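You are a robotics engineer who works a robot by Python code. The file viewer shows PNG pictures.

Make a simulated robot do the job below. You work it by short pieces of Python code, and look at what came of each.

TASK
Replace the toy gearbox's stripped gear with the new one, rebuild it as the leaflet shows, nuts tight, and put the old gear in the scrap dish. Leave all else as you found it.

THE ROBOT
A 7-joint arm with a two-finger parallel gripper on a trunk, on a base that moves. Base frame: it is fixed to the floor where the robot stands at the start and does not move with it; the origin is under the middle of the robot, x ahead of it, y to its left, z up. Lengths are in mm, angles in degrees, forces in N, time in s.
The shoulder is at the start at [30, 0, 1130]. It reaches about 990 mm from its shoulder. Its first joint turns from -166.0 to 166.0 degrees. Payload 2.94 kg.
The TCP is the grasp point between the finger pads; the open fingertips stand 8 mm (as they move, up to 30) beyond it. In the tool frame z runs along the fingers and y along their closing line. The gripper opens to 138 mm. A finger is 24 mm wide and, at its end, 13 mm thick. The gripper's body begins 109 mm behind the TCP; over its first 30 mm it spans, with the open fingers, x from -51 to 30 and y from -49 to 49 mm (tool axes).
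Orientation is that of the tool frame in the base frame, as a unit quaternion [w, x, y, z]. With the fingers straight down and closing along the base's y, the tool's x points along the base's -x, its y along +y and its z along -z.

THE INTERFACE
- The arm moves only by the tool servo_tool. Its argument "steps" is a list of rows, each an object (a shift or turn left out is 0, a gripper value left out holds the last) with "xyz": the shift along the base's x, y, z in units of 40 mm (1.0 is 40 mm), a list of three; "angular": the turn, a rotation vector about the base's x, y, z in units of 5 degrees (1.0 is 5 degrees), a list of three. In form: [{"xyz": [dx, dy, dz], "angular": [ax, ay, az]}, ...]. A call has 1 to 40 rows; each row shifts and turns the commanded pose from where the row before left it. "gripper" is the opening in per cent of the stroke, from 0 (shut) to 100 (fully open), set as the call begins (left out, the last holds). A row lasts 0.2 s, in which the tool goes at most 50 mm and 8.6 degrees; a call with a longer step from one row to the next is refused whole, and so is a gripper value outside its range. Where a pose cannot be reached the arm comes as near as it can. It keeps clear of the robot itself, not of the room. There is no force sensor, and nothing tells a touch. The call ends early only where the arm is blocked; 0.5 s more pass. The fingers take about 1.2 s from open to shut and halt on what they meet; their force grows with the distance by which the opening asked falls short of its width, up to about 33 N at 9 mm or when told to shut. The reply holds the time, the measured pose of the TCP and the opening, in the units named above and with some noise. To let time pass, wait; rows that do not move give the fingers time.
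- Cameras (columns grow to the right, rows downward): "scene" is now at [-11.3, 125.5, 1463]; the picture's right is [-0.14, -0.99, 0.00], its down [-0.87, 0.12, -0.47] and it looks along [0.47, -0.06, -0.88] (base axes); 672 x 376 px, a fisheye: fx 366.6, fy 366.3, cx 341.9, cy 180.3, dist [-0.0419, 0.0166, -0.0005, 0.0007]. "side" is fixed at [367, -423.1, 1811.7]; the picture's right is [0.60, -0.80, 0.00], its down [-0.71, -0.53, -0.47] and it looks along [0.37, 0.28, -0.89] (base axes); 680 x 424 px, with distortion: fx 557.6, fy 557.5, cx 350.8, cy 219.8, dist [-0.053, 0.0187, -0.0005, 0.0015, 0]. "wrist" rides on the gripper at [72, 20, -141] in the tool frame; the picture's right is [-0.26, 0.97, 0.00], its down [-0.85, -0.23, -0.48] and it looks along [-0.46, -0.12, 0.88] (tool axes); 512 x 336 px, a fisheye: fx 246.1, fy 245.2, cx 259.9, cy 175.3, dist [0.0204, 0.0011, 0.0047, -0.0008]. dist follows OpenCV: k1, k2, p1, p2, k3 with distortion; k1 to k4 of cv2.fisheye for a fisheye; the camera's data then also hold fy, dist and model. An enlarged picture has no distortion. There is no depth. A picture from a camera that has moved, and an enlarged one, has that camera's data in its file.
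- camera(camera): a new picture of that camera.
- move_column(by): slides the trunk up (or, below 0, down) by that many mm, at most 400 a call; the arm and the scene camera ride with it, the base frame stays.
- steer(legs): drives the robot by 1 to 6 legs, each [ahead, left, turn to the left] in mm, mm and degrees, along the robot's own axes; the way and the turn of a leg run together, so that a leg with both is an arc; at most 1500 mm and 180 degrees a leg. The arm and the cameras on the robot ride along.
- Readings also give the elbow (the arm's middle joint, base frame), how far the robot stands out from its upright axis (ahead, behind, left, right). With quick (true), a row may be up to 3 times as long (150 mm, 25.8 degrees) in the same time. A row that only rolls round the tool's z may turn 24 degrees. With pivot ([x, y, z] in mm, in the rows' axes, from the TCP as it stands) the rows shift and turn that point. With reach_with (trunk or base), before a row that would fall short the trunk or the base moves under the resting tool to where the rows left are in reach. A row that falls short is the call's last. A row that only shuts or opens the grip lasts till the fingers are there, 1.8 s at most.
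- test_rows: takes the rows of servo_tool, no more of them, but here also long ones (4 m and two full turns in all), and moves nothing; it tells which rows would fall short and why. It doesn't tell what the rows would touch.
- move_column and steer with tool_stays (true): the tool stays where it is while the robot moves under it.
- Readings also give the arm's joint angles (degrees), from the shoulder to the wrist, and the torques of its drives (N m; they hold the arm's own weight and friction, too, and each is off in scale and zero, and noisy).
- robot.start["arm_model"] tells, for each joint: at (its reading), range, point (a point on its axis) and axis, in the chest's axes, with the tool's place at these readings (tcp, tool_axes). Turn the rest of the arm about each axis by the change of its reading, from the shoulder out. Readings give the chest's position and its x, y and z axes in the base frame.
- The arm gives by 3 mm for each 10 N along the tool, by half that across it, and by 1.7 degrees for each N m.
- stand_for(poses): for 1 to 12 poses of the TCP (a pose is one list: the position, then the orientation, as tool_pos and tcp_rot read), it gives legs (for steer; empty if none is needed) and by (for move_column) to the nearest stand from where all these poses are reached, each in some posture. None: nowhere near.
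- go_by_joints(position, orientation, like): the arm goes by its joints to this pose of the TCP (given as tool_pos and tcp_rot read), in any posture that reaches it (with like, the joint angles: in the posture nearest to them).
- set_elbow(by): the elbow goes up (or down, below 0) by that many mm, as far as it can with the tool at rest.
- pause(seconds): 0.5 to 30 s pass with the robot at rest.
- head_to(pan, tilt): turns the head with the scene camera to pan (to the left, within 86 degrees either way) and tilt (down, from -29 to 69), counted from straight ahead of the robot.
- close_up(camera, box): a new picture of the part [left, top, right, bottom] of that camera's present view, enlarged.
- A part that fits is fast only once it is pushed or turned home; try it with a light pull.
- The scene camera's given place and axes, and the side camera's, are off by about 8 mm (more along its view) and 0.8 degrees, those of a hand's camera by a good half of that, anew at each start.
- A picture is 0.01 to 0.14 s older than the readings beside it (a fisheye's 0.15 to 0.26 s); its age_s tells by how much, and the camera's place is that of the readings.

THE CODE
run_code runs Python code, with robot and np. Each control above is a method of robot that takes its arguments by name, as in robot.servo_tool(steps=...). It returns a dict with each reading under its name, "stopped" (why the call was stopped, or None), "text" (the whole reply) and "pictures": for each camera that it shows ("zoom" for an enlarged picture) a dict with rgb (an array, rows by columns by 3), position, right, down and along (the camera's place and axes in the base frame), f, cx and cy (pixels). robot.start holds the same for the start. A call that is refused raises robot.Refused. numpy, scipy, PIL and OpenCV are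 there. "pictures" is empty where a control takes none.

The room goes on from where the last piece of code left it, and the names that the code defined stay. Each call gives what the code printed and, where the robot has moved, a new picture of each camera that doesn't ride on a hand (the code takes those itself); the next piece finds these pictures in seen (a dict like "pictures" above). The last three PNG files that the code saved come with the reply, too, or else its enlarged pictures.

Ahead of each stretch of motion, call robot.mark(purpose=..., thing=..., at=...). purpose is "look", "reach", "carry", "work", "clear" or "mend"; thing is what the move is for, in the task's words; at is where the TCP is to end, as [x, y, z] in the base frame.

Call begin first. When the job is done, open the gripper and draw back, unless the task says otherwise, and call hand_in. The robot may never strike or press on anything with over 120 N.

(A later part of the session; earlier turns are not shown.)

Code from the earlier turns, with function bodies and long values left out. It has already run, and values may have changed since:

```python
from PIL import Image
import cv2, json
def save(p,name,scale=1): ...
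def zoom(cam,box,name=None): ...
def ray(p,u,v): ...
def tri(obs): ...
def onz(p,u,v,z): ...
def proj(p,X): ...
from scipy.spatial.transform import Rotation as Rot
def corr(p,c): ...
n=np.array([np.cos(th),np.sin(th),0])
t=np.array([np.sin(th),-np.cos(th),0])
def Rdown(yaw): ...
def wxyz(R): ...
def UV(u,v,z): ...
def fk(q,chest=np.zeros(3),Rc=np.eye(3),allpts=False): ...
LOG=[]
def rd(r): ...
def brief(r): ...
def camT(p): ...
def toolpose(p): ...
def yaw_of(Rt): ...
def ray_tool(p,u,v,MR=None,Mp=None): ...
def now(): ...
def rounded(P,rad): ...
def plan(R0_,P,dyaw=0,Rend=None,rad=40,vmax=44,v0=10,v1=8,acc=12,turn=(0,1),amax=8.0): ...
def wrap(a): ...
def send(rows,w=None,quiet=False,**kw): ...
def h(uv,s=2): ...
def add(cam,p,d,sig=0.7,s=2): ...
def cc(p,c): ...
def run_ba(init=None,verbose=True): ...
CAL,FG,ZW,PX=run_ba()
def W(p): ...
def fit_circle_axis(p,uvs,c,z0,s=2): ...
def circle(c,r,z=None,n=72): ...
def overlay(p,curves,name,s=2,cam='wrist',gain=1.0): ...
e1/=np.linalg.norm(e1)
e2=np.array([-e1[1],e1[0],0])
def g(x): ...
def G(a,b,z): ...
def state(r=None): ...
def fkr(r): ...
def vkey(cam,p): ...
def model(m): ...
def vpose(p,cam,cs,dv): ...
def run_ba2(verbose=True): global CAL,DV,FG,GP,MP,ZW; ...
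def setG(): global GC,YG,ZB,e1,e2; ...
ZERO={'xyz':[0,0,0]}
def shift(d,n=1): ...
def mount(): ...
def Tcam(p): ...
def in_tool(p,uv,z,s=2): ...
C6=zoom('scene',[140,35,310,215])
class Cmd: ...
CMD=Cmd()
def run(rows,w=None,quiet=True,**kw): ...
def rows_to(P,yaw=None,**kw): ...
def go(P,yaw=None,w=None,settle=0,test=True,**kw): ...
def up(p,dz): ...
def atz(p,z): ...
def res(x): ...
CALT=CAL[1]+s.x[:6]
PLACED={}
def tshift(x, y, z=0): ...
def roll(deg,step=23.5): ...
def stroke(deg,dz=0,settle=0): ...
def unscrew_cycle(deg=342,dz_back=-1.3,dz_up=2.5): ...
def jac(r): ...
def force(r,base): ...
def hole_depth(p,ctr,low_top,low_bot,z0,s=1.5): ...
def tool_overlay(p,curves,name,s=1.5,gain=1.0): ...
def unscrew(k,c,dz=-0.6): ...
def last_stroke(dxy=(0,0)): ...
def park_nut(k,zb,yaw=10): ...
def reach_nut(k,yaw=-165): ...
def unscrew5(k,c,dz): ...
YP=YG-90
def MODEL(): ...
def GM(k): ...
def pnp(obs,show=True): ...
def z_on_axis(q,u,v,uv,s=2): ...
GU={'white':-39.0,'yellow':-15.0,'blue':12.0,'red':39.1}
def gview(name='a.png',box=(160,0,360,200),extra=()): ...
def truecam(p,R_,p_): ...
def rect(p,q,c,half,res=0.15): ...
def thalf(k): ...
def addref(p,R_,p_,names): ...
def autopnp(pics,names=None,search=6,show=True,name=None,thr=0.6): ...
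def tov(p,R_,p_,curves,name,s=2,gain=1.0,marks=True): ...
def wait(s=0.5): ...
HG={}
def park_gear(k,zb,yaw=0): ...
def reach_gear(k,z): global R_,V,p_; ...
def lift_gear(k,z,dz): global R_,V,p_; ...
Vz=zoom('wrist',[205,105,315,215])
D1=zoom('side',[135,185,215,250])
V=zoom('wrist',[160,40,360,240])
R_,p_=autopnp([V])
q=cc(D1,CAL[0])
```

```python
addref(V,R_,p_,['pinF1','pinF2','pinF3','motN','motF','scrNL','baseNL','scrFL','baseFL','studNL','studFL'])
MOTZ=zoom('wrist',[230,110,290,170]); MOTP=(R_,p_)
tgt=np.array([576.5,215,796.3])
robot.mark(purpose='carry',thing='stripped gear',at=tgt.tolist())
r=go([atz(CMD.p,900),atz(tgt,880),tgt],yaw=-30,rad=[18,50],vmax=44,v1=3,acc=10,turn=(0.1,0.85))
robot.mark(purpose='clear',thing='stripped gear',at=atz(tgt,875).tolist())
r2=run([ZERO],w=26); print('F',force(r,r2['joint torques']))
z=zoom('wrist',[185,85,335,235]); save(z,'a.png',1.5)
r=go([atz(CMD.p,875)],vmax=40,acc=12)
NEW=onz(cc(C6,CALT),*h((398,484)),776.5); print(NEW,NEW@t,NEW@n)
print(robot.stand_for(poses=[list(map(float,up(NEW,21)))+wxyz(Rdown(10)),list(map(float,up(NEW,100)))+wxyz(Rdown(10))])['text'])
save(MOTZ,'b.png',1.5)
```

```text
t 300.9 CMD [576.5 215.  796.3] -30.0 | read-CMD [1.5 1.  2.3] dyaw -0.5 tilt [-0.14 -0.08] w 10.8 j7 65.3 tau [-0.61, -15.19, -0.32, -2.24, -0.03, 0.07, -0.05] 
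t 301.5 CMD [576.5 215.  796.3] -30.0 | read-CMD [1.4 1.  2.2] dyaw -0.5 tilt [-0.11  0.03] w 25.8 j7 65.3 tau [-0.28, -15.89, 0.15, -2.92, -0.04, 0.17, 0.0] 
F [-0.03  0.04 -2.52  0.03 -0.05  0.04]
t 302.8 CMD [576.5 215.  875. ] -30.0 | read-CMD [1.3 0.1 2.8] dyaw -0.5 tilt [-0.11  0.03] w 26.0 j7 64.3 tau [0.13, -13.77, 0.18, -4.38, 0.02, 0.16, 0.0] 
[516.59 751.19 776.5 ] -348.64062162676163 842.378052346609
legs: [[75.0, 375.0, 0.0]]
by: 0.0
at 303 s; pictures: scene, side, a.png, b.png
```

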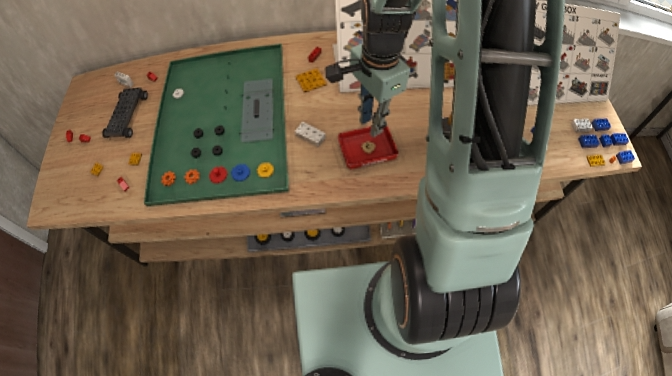

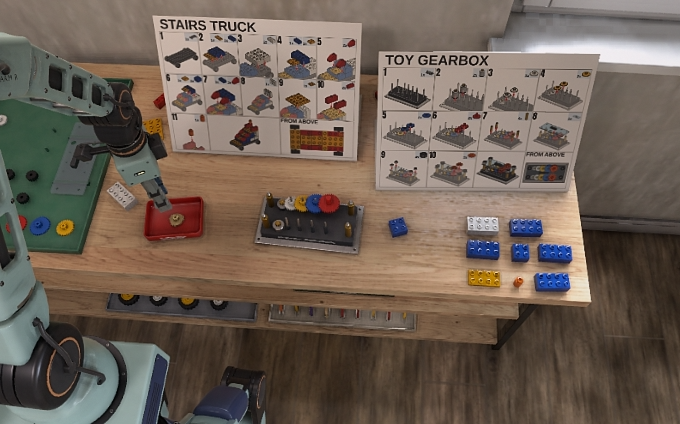

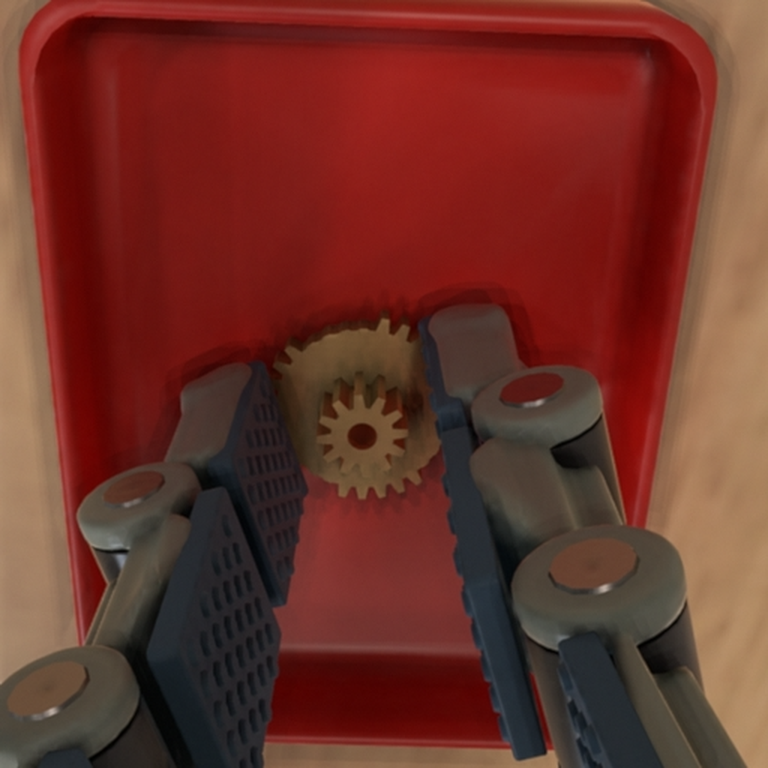

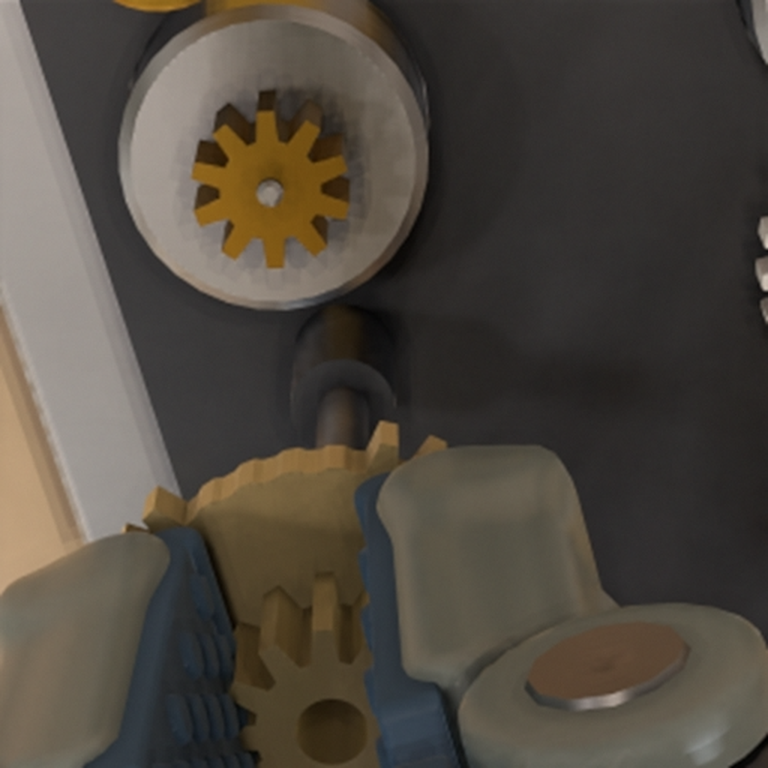

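```python
def drive(leg):
    r0=LOG[-1]; c0=np.array(r0['chest position']); h0=np.degrees(np.arctan2(r0['chest axes'][0][1],r0['chest axes'][0][0]))
    r=rd(robot.steer(legs=[leg])); c1=np.array(r['chest position']); h1=np.degrees(np.arctan2(r['chest axes'][0][1],r['chest axes'][0][0]))
    Rz=Rot.from_euler('z',h1-h0,degrees=True).as_matrix()
    p=c1+Rz@(CMD.p-c0); p[2]=CMD.p[2]; CMD.p=p; CMD.R=Rz@CMD.R; CMD.yaw+=h1-h0
    print('stopped',r['stopped'],'base',r['robot x, y, heading'],'chest',c1,'moved',c1-c0,h1-h0,'CMD',CMD.p,CMD.yaw,'read-CMD',np.array(r['tool_pos'])-CMD.p)
    return r
robot.mark(purpose='reach',thing='new gear',at=up(NEW,21).tolist())
r=drive([0,320,0])
Rt,pt,p=state(); save(p,'a.png',1.5)
C10=zoom('scene',[270,40,370,140]); save(C10,'b.png',1)
```

```text
stopped None base [49.6, 259.6, 33.1] chest [  48.1  260.4 1129.1] moved [-177.4  268.6    0.4] 0.0 CMD [399.1 483.6 875. ] -30.00000000000057 read-CMD [-0.1  0.8  2.6]
TCP [400.74 485.52 877.95] g [-609.53  -38.63  877.95] yaw -30.47 tilt [-0.07 -0.01]
at 306 s; pictures: scene, side, a.png, b.png
```

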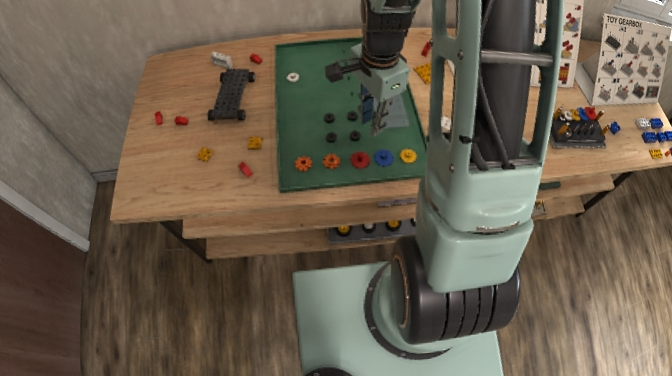

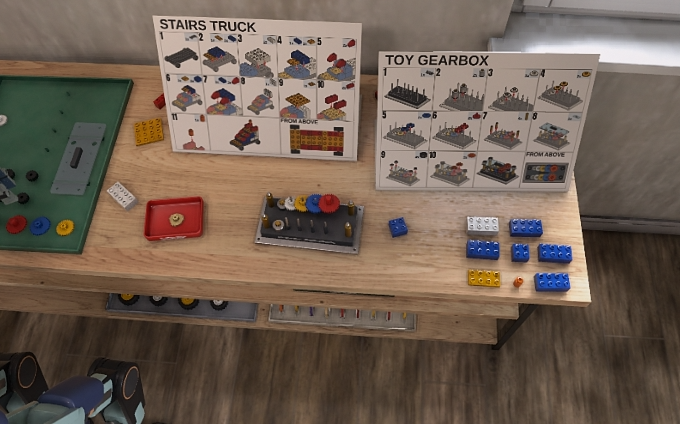

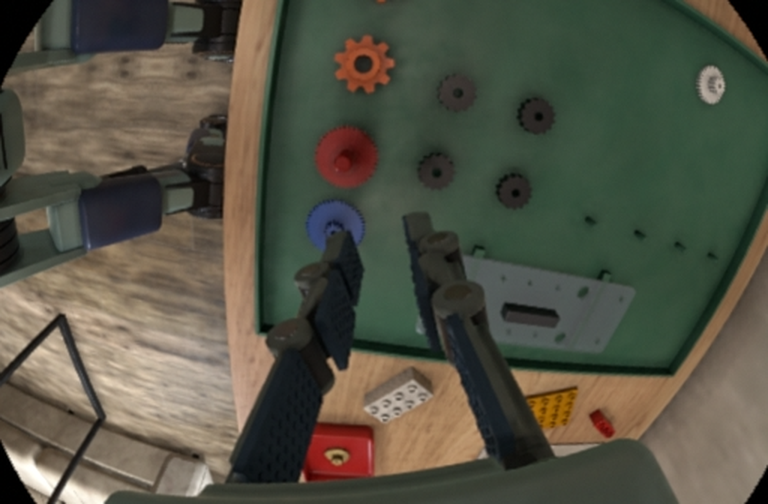

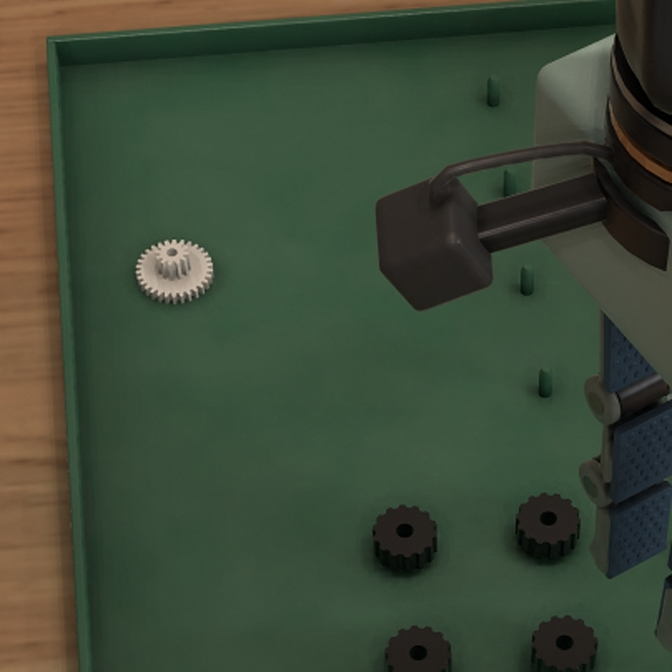

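```python
q=cc(C10,CALT)
a=onz(q,172,252,776.5); n1=onz(q,404,530,776.5); n2=onz(q,548,518,776.5)
print(a,n1-PLACED['nutFL'][0],n2-PLACED['nutNL'][0])
NEW=a-0.5*((n1-PLACED['nutFL'][0])+(n2-PLACED['nutNL'][0])); NEW[2]=776.5; print(NEW)
tgt=atz(NEW,815)
r=go([atz(tgt,865),tgt],yaw=-30,rad=45,vmax=44,v1=2,acc=8,settle=3)
print(r['joint angles'])
Rt,pt,p=state()
Z=zoom('wrist',[215,105,305,195]); NZ0=Z
zt=pt[2]-776.5; tool_overlay(Z,[circle([0,0,zt],7),circle([0,0,zt+9],16)],'a.png',s=2)
```

```text
[517.82 748.78 776.5 ] [  3.91  -3.59 -21.1 ] [  4.32  -4.61 -21.2 ]
[513.7  752.88 776.5 ]
t 309.3 CMD [513.7  752.88 815.  ] -30.0 | read-CMD [0.2  1.52 2.5 ] dyaw -0.5 tilt [-0.11  0.03] w 26.0 j7 78.0 tau [-0.15, -25.06, -0.04, -6.24, 0.02, 0.01, -0.08] 
[-13.6, 64.6, 0.5, 59.0, -0.5, 56.5, 78.0]
TCP [512.92 753.11 815.81] g [-784.05  193.17  815.81] yaw -30.52 tilt [-0.1  0. ]
at 309 s; pictures: scene, side, a.png
```

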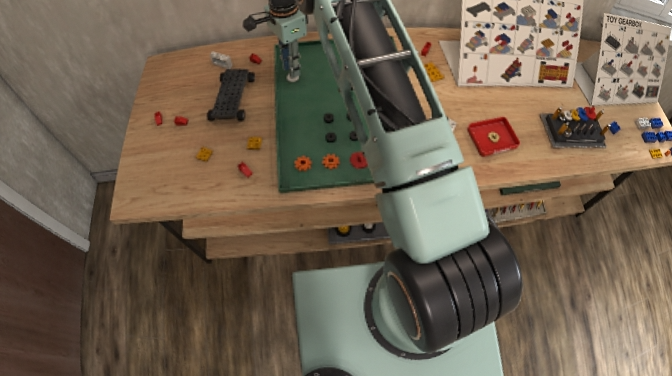

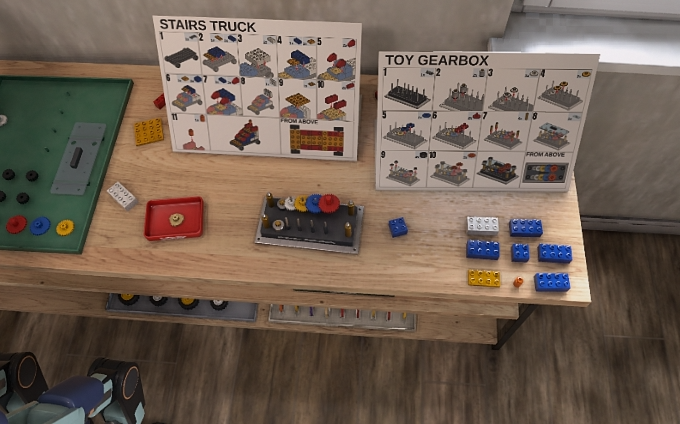

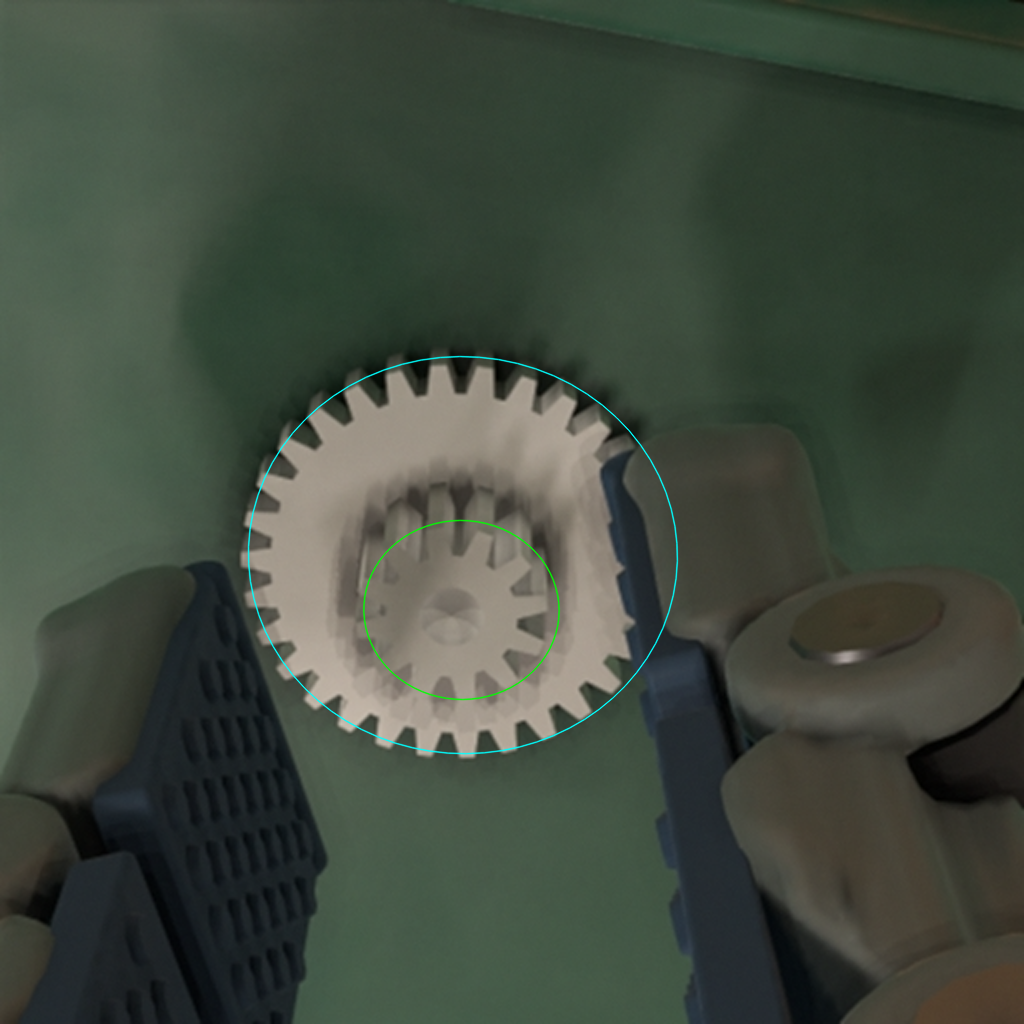

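```python
from scipy.optimize import minimize
def gear_poly(N,ph,rt=None,rr=None,wt=0.5,wr=1.0):
    rt=N/2+1 if rt is None else rt; rr=N/2-1.25 if rr is None else rr
    P=[]
    for i in range(N):
        a=np.radians(ph)+2*np.pi*i/N
        for r_,w_ in ((rr,-wr),(rt,-wt),(rt,wt),(rr,wr)):
            P.append((r_*np.cos(a)-w_*np.sin(a),r_*np.sin(a)+w_*np.cos(a)))
    return np.array(P)
def gear3(c,N,ph,dz=0,**kw):
    P=gear_poly(N,ph,**kw); P=np.vstack([P,P[:1]]); return np.c_[P[:,0]+c[0],P[:,1]+c[1],np.full(len(P),c[2]+dz)]
def tipz(w): return 8+21.8-(w-39)**2/4/134*(1.15)
def finger_mask(p,w,grow=1.0):
    q=Tcam(p); m=np.zeros((512,512),np.uint8); zt=tipz(w)
    for sd in (-1,1):
        for (y0,y1,z0,z1,xx) in ((-grow-0.5,13+grow,zt-36,zt+grow,12+grow),(-grow,24+grow,zt-80,zt-26,14+grow)):
            B=np.array([(x,sd*(w/2+y),z) for x in(-xx,xx) for y in(y0,y1) for z in(z0,z1)])
            cv2.fillConvexPoly(m,cv2.convexHull(np.round(proj(q,B)).astype(np.int32)),1)
    return m>0
def render(q,polys,S=2):
    m=np.zeros((512*S,512*S),np.uint8)
    for P in polys: cv2.fillPoly(m,[np.round(((proj(q,P)+.5)*S-.5)*16).astype(np.int32)],255,cv2.LINE_AA,4)
    return cv2.resize(m,(512,512),interpolation=cv2.INTER_AREA).astype(np.float32)/255
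def fit_gear(p,N,c0,w,fixz=False,name='a.png',th=4,s=2,**kw):
    """disc top centre c0 in the tool frame; gives x,y,z and tooth phase (deg from tool +x towards +y)"""
    q=Tcam(p); rt=kw.get('rt',N/2+1); rr=kw.get('rr',N/2-1.25)
    rgb=cv2.GaussianBlur(p['rgb'].astype(np.float32),(0,0),0.6); sm=rgb.sum(2)+12
    f=np.dstack([rgb[...,0]/sm,rgb[...,2]/sm]); free=~finger_mask(p,w)
    inner=(render(q,[circle(c0,rr-1.5)])>.5)&(render(q,[circle(c0,rr-4.5)])<.5)&free
    outer=(render(q,[circle(c0,rt+6)])>.5)&(render(q,[circle(c0,rt+2.5),circle(up(c0,th),rt+2.5)])<.5)&free
    cf,cb=np.median(f[inner],0),np.median(f[outer],0); d=cf-cb
    a=np.clip(((f-cb)@d)/(d@d),0,1); a=np.clip((a-0.5)*2.5+0.5,0,1)
    band=(render(q,[circle(c0,rt+3),circle(up(c0,th),rt+3)])>.5)&(render(q,[circle(c0,rr-3)])<.5)&free
    def cost(x):
        c=np.array([x[0],x[1],c0[2] if fixz else x[3]])
        m=render(q,[gear3(c,N,x[2],dz,**kw) for dz in np.linspace(0,th,5)]); m=cv2.GaussianBlur(m,(0,0),0.8)
        return float(((m-a)[band]**2).mean())
    ph=min(np.arange(0,360/N,360/N/8),key=lambda v:cost([c0[0],c0[1],v,c0[2]]))
    x=np.array([c0[0],c0[1],ph,c0[2]],float); n_=3 if fixz else 4; x=x[:n_]
    for it in range(2):
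        s_=minimize(lambda y:cost(np.r_[y,c0[2]]),x,method='Nelder-Mead',options=dict(initial_simplex=np.vstack([x]+[x+np.eye(n_)[i]*[.5,.5,1.5,1.5][i]/(1+it) for i in range(n_)]),xatol=.02,fatol=1e-5)); x=s_.x
    c=np.array([x[0],x[1],c0[2] if fixz else x[3]]); ph=(x[2]+180/N)%(360/N)-180/N
    print('gear fit',c,'phase',round(ph,2),'cost',round(s_.fun,4))
    if name: tool_overlay(p,[gear3(c,N,ph,**kw),circle(up(c,-9),2.3)],name,s=s)
    return c,ph
c,ph=fit_gear(Z,30,np.array([0,-0.7,zt+9]),26)
for k,N_,nm_ in (('blue',42,'b.png'),('yellow',36,None),('red',42,None)):
    print(k); fit_gear(HG[k+'2'],N_,np.array([0,0,{'blue':30.5,'yellow':29.6,'red':35}[k]]),{'blue':19,'yellow':17,'red':24}[k],name=nm_,s=1.5)
```

```text
gear fit [-1.76 -1.36 50.94] phase -0.05 cost 0.0199
blue
gear fit [ 0.22 -1.08 31.04] phase -1.48 cost 0.0112
yellow
gear fit [ 1.17  0.53 28.18] phase -0.87 cost 0.0457
red
gear fit [-0.78 -0.09 35.94] phase -2.2 cost 0.0107
at 309 s; pictures: a.png, b.png
```

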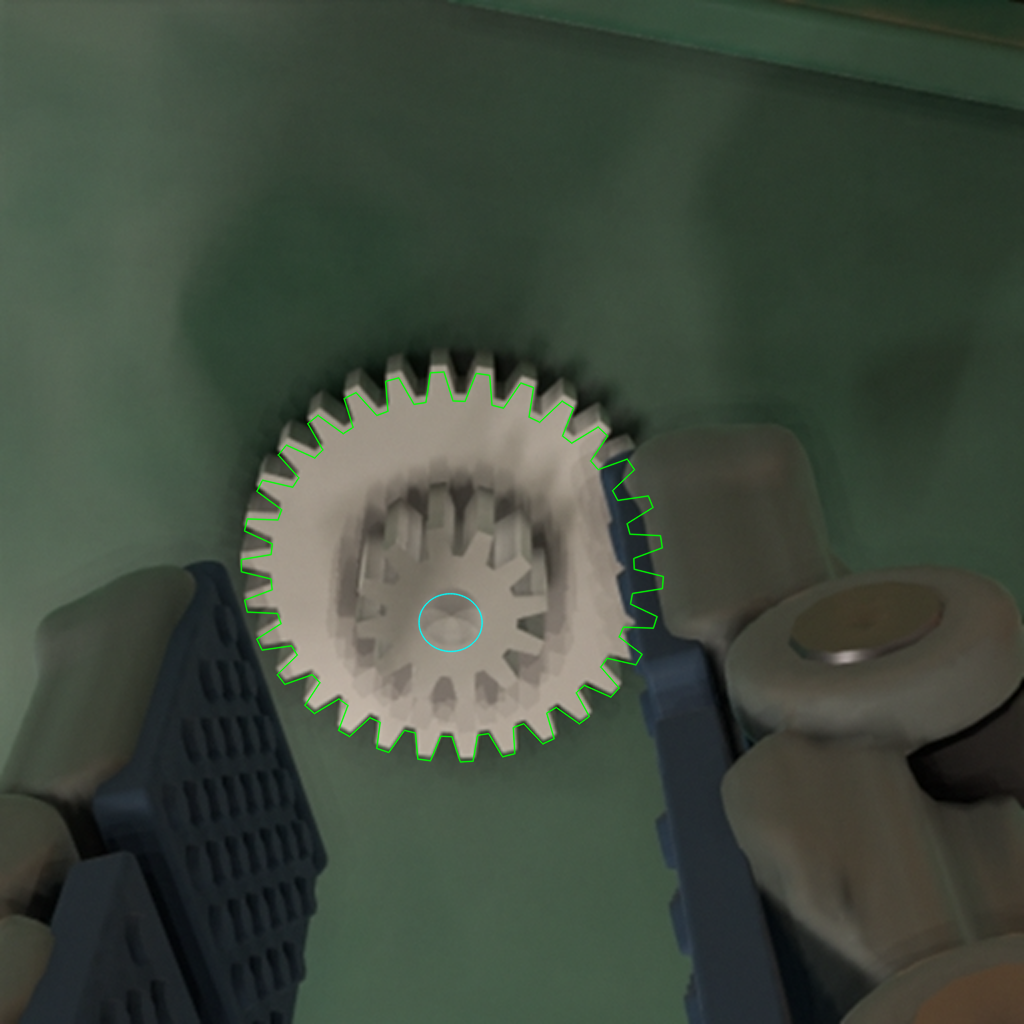

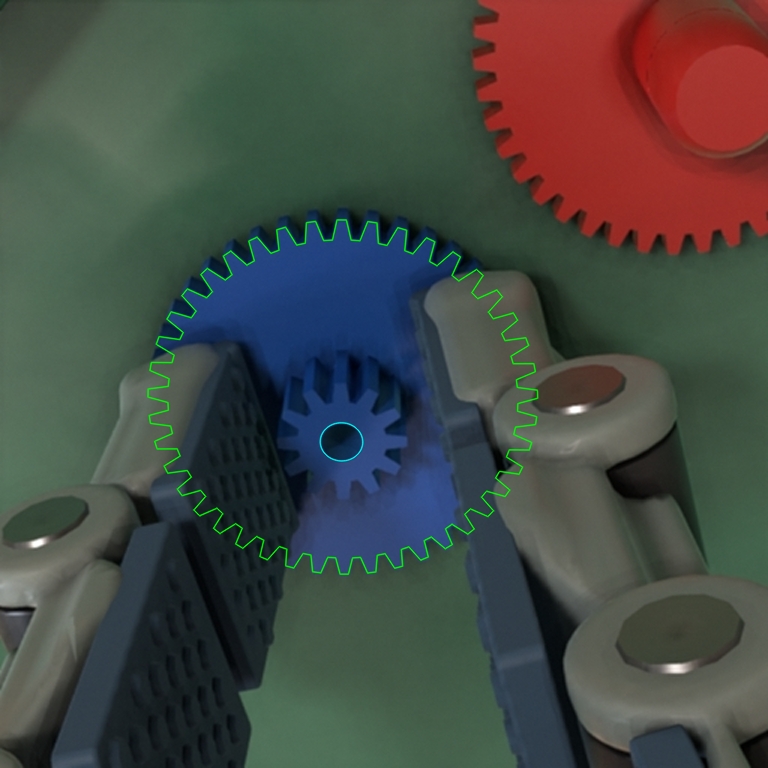

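```python
c=in_tool(Z,(452,617),40.7); print(c)
tgt=CMD.p+tshift(c[0],c[1],-19.3)
r=go([tgt],vmax=9,v0=6,v1=2,acc=3); b=r['joint torques']
r=run([ZERO],w=0); print('F',force(r,b))
robot.mark(purpose='carry',thing='new gear',at=G(-39,-25,836.5).tolist())
r=go([atz(CMD.p,850),UV(-330,790,885)],rad=30,vmax=36,acc=10,v0=6,settle=1)
HN=zoom('wrist',[215,115,305,205])
c,ph=fit_gear(HN,30,np.array([0,0,30.3]),10.8,fixz=True)
q=truecam(MOTZ,*MOTP); cm=GM('motN')
for uv in [(267,112),(311,127),(344,163),(347,209),(320,251),(276,266),(231,254),(198,216),(195,170),(222,127)]:
    x=onz(q,*h(uv,1.5),806.8)-onz(q,*h((270,189),1.5),806.8); a=np.degrees(np.arctan2(x@e2,x@e1)); print(round((a+18)%36-18,1),round(np.linalg.norm(x),2),end='; ')
```

```text
[-0.87 -0.94 40.7 ]
t 310.4 CMD [513.99 751.63 795.7 ] -30.0 | read-CMD [1.51 1.77 1.6 ] dyaw -0.5 tilt [-0.11  0.03] w 26.0 j7 77.8 tau [-0.94, -25.01, -0.27, -6.35, 0.04, 0.01, 0.01] 
t 311.2 CMD [513.99 751.63 795.7 ] -30.0 | read-CMD [1.51 1.87 1.8 ] dyaw -0.5 tilt [-0.11  0.03] w 10.8 j7 77.8 tau [-0.54, -24.49, 0.2, -6.42, 0.05, 0.04, -0.03] 
F [ 0.18 -0.15 -0.5   0.05  0.07  0.03]
t 313.4 CMD [482.82 707.03 885.  ] -30.0 | read-CMD [0.78 0.87 2.2 ] dyaw -0.5 tilt [-0.14 -0.08] w 10.8 j7 77.9 tau [0.18, -21.33, -0.01, -6.67, 0.08, 0.12, -0.15] 
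gear fit [ 0.64  0.07 30.3 ] phase 0.54 cost 0.0044
-14.3 5.8; -13.3 5.62; -14.0 5.9; -12.4 5.97; -13.7 6.04; -12.1 5.96; -10.8 5.86; -12.8 5.84; -12.0 5.76; -14.9 5.83;
at 313 s; pictures: scene, side, a.png
```

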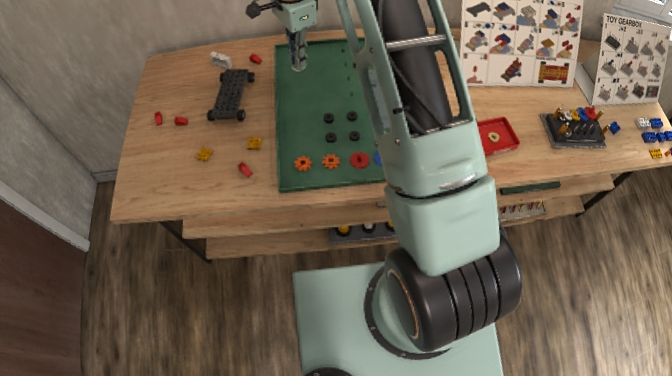

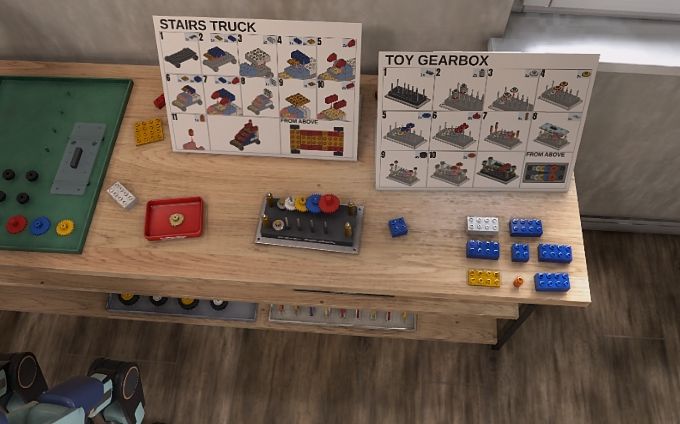

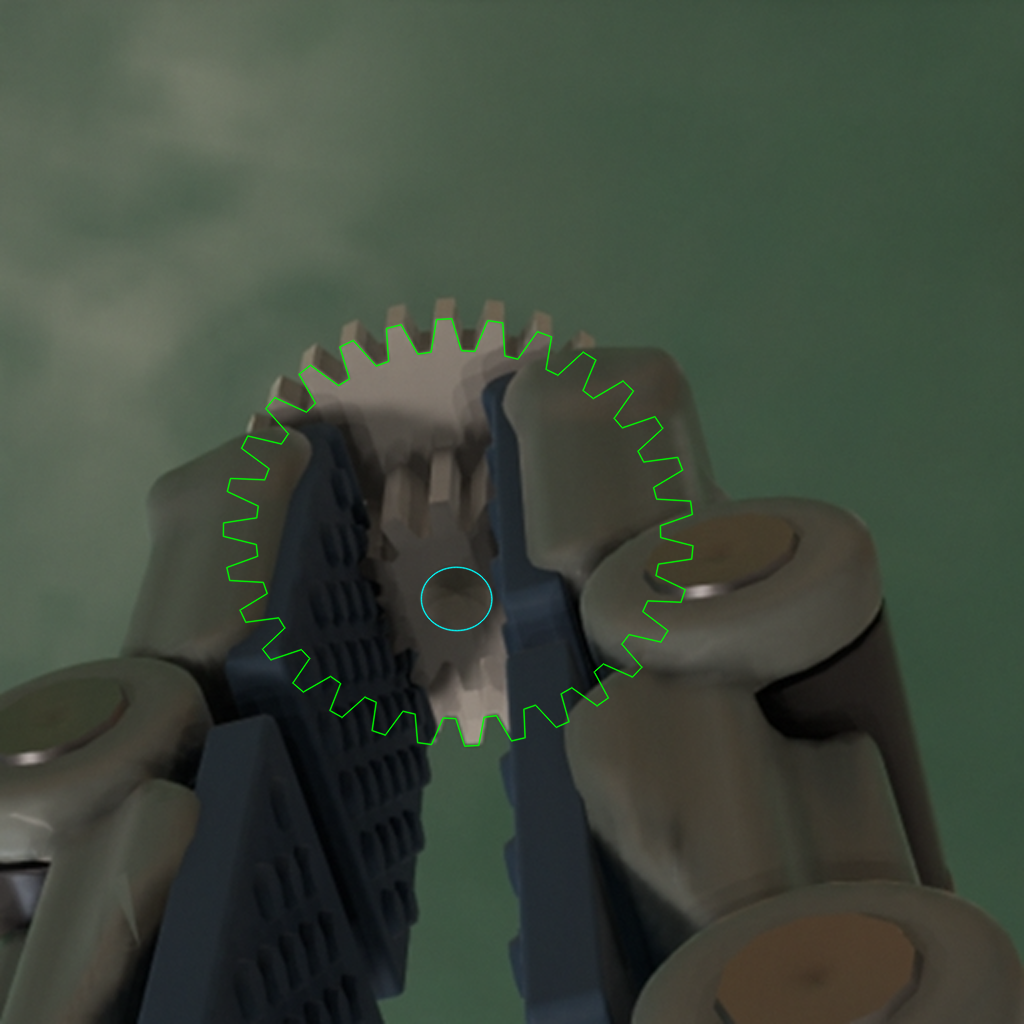

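```python
HELD=dict(c=c.copy(),ph=ph,N=30)
r=drive([0,-320,0])
ERR=np.array([1.8,0.8,1.8])
tgt=G(-39+0.64,-25,873.0)-ERR
r=go([UV(150,660,912),atz(tgt,915),tgt],yaw=YP-1.1,rad=[150,25],vmax=44,v1=2,acc=7,turn=(0.05,0.8),settle=4)
V=zoom('wrist',[160,40,360,240]); R_,p_=autopnp([V],search=8); tov(V,R_,p_,[],'a.png')
SS=zoom('side',[255,195,315,245]); save(SS,'b.png',2)
```

```text
stopped None base [226.0, -6.3, 34.2] chest [ 227.2   -7.8 1130.9] moved [ 179.2 -268.5    1.6] 0.8835614665500913 CMD [655.08 445.18 885.  ] -29.116438533450776 read-CMD [0.62 0.62 2.3 ]
t 320.8 CMD [698.72  -1.65 871.2 ] -60.8 | read-CMD [-1.42  2.65  4.1 ] dyaw -0.4 tilt [-0.06 -0.1 ] w 10.8 j7 53.4 tau [-0.22, -17.02, -0.6, -4.75, 0.04, 0.1, -0.11] 
used ['baseFL', 'baseNL', 'motF', 'motN', 'pinF1', 'pinF2', 'pinF3', 'scrFL', 'scrNL', 'scrNR', 'studFL', 'studNL']
PnP TCP g [-40.06 -25.58 874.42] yaw-YG -91.15 tilt [-0.05 -0.03] | true-CMD [0.44 1.97 3.22] cam err [ 0.55 -0.46 -0.95  0.02  0.09  0.21] maxres px 0.5
at 321 s; pictures: scene, side, a.png, b.png
```

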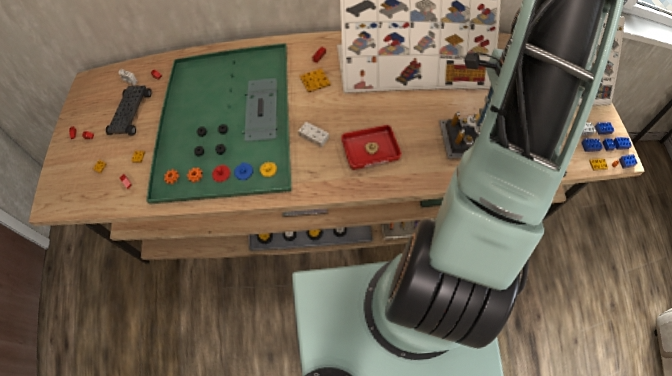

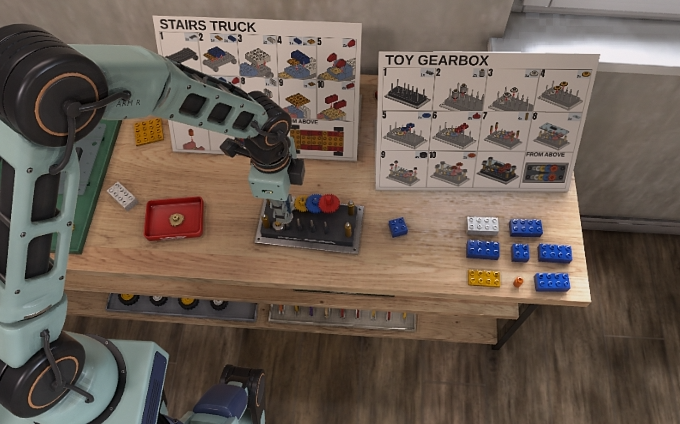

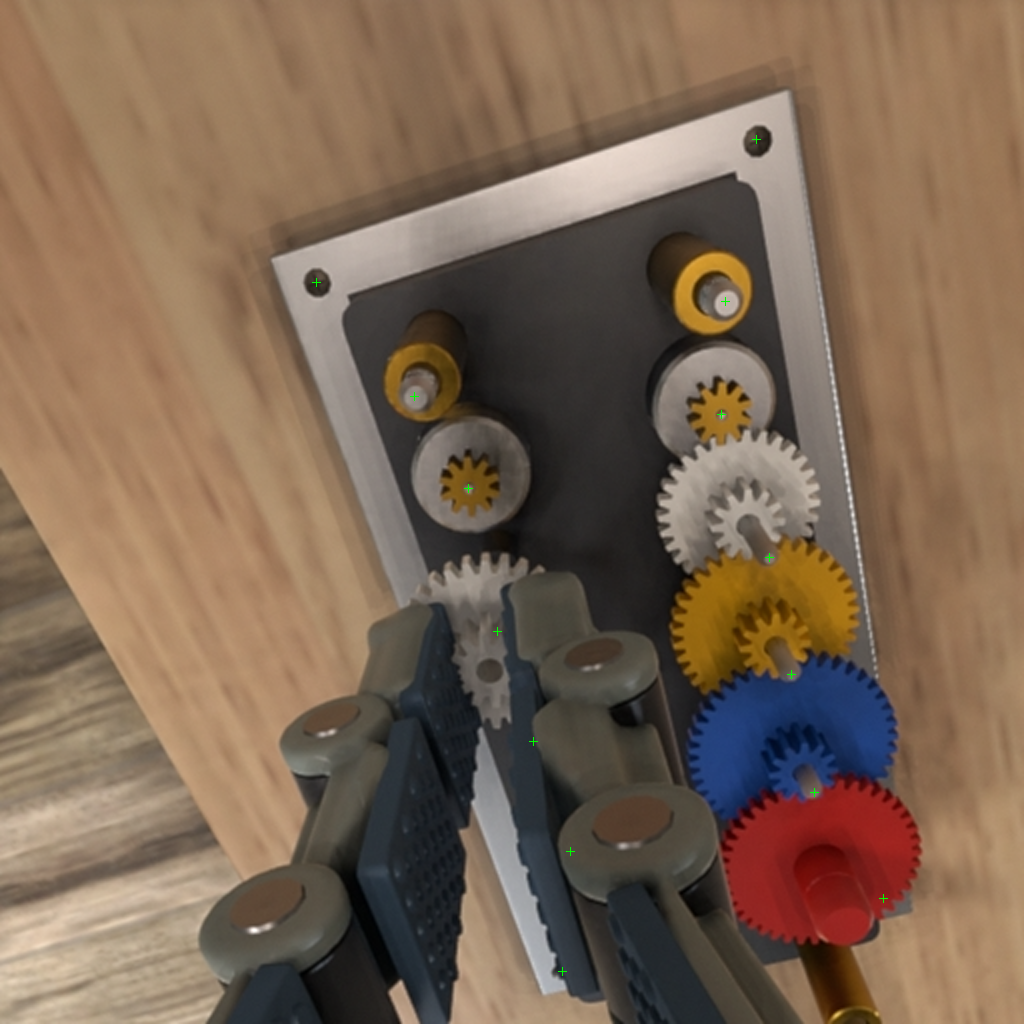

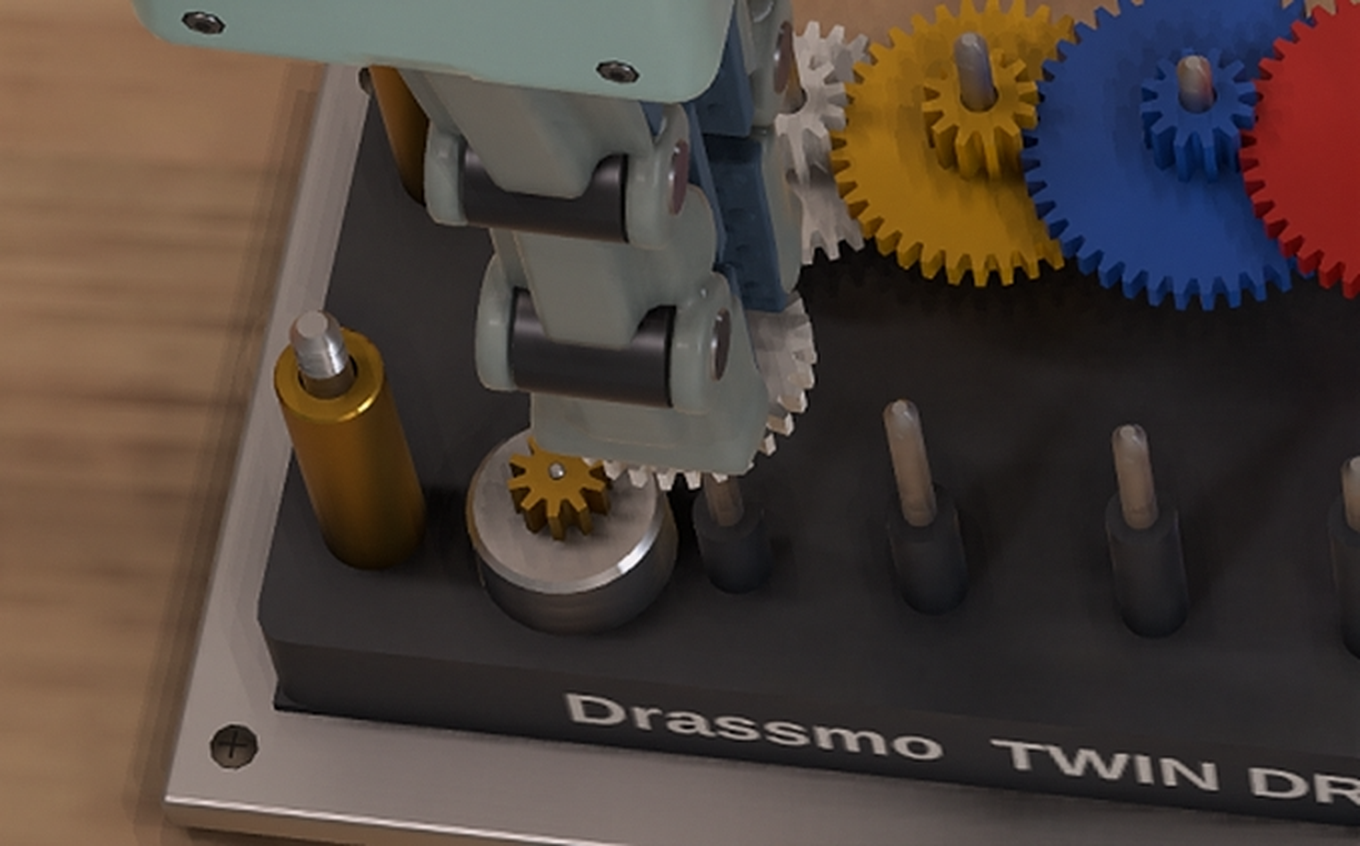

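```python
d={'studNL':(312,323),'motN':(556,470),'pinN2':(901,406),'pinN3':(1130,432),'pinF2':(968,40),'pinF3':(1194,62),'scrNL':(233,746),'baseNL':(165,800)}
q=cc(SS,CAL[0]); e=np.array([h(uv)-proj(q,GM(k)) for k,uv in d.items()]); print(e); SOFF=np.median(e,0)/SS['f']
def sidecam(p):
    q=cc(p,CAL[0]); q['cx']=q['cx']+SOFF[0]*p['f']; q['cy']=q['cy']+SOFF[1]*p['f']; return q
def draw(p,q,curves,name,s=2,crop=None,gain=1.0):
    im=cv2.resize(np.ascontiguousarray(p['rgb']).astype(np.uint8),None,fx=s,fy=s,interpolation=cv2.INTER_CUBIC)
    if gain!=1: im=(255*(im/255.)**(1/gain)).astype(np.uint8)
    cols=[(0,255,0),(0,255,255),(255,0,255),(255,255,255),(255,255,0)]
    for i,cv_ in enumerate(curves):
        uv=(proj(q,np.atleast_2d(cv_))+0.5)*s-0.5
        if len(uv)==1: cv2.drawMarker(im,tuple(int(round(a)) for a in uv[0]),(0,255,0),cv2.MARKER_CROSS,9,1)
        else: cv2.polylines(im,[np.round(uv*16).astype(np.int32)],False,cols[i%5],1,cv2.LINE_AA,4)
    if crop: im=im[int(crop[1]*s):int(crop[3]*s),int(crop[0]*s):int(crop[2]*s)]
    Image.fromarray(im).save(name)
def T2W(P,R_,p_): return np.atleast_2d(P)@R_.T+p_
draw(SS,sidecam(SS),[T2W(gear3(HELD['c'],30,HELD['ph']),R_,p_),GM('pinN2'),GM('motN'),G(-39,-25,802.5),T2W([FG[0]*-1,-5.4-FG[1],FG[2]+20.3],R_,p_)],'a.png',s=5,crop=(240,110,470,300))
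print('gear axis g',g(T2W(up(HELD['c'],4),R_,p_)[0]))
```

```text
[[-2.18  1.06]
 [-2.98  1.98]
 [-1.87  2.22]
 [-1.79  3.96]
 [-1.44  3.61]
 [-0.57  3.85]
 [-3.42  0.08]
 [-2.26  1.41]]
gear axis g [-40.69 -25.53 840.12]
at 321 s; pictures: a.png
```

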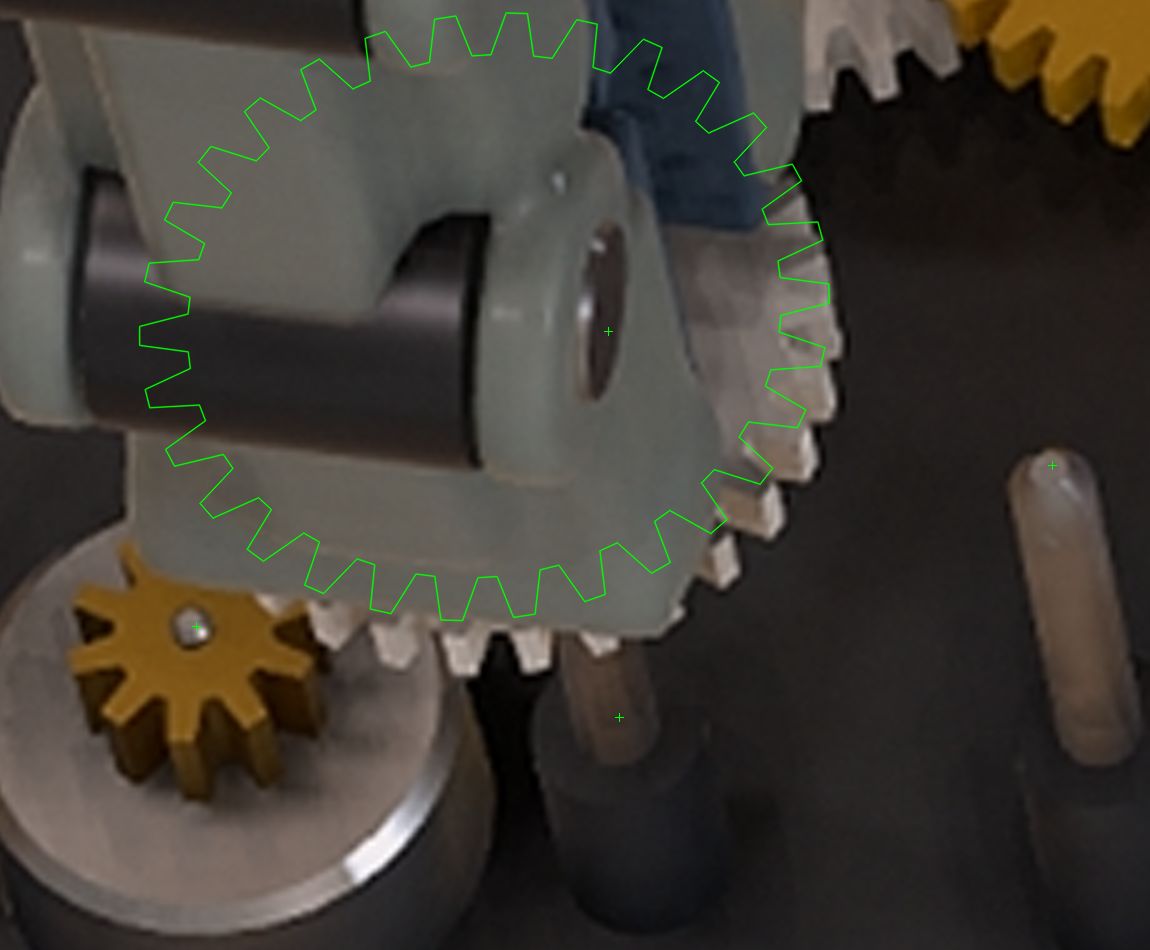

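```python
addref(V,R_,p_,['pinF1','pinF2','pinF3','motN','motF','scrNL','baseNL','scrFL','baseFL','studNL','studFL'])
HELD['c']=np.array([0.4,0.0,30.7])
def look(box=(160,40,360,240),name='a.png',curves=(),s=1.5):
    global V,R_,p_
    V=zoom('wrist',list(box)); R_,p_=autopnp([V])
    if name: tov(V,R_,p_,list(curves),name,s=s)
def axis_err(u,dzb=4):
    a=g(T2W(up(HELD['c'],dzb),R_,p_)[0]); print('bore bottom g',a,'err',a[:2]-[u,-25.03]); return (u-a[0])*e1+(-25.03-a[1])*e2,a[2]
d,zb=axis_err(-39)
r=run(shift(d+[0,0,836.8-zb],2)+[ZERO]*3)
look(); d,zb=axis_err(-39)
```

```text
bore bottom g [-40.45 -25.61 839.72] err [-1.45 -0.58]
t 321.9 CMD [699.95  -2.61 868.28] -60.8 | read-CMD [0.65 2.11 4.82] dyaw -0.4 tilt [-0.06 -0.1 ] w 10.8 j7 53.3 tau [-0.5, -17.0, -1.02, -4.58, 0.01, 0.04, -0.01] 
used ['baseFL', 'baseNL', 'motF', 'motN', 'pinF1', 'pinF2', 'pinF3', 'scrFL', 'scrNL', 'studFL', 'studNL']
PnP TCP g [-38.36 -24.02 872.6 ] yaw-YG -91.24 tilt [-0.05 -0.08] | true-CMD [1.41 2.26 4.32] cam err [ 2.07 -1.01 -1.19  0.    0.03  0.32] maxres px 0.38
bore bottom g [-38.74 -24.06 837.9 ] err [0.26 0.97]
at 322 s; pictures: scene, side, a.png
```

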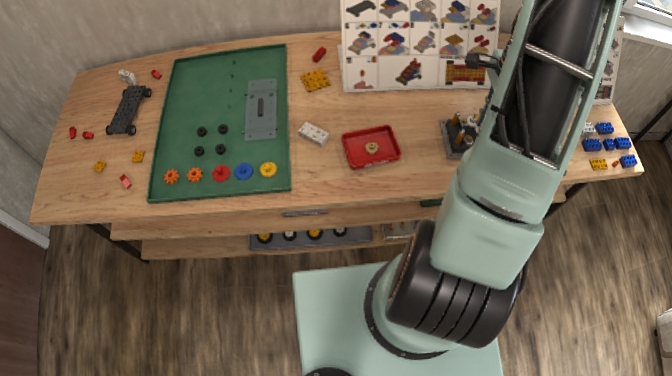

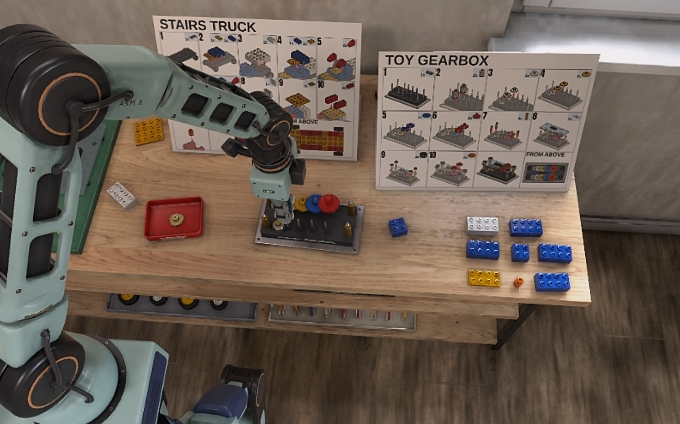

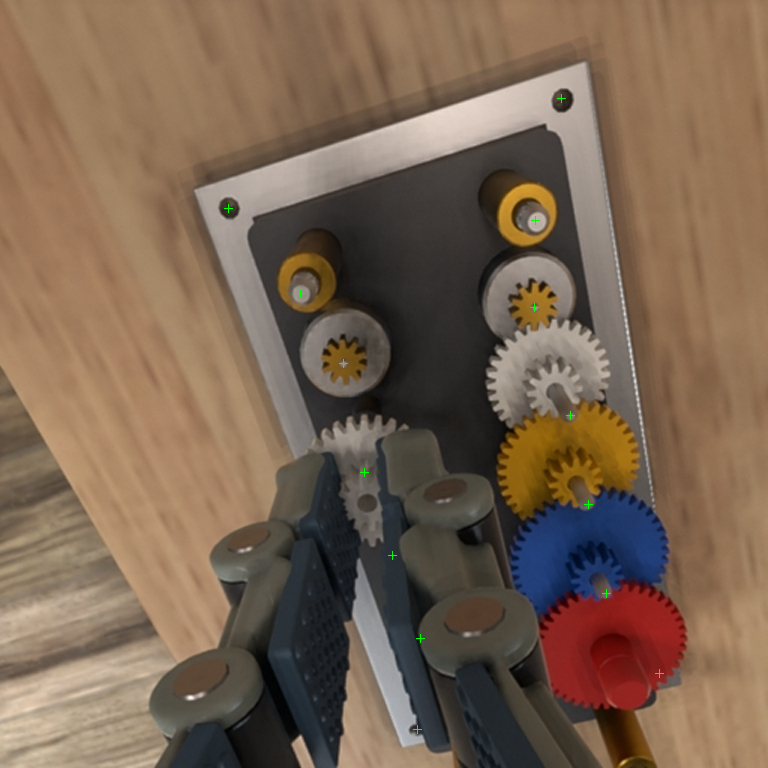

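```python
b=np.mean([LOG[-1]['joint torques'],LOG[-2]['joint torques']],0)
r=run(shift(0.65*d+[0,0,-2.2])+shift([0,0,-6.3],3)+[ZERO]*2); print('F',force(r,b))
look(); d,zb=axis_err(-39)
```

```text
t 323.2 CMD [699.32  -2.78 859.78] -60.8 | read-CMD [-0.42  1.98  3.22] dyaw -0.2 tilt [-0.08  0.31] w 10.8 j7 52.7 tau [1.05, -16.66, -1.97, -4.95, -0.34, -0.3, -0.05] 
F [ 0.99 -2.76 -1.23  0.02  0.   -0.01]
used ['baseFL', 'baseNL', 'motF', 'motN', 'pinF1', 'pinF2', 'pinF3', 'scrFL', 'scrNL', 'scrNR', 'studFL', 'studNL']
PnP TCP g [-38.13 -25.1  863.02] yaw-YG -91.18 tilt [-0.12  0.09] | true-CMD [1.23 1.68 3.24] cam err [ 1.05 -0.58 -0.06  0.01  0.03  0.26] maxres px 0.19
bore bottom g [-38.61 -25.13 828.32] err [ 0.39 -0.1 ]
at 323 s; pictures: scene, side, a.png
```

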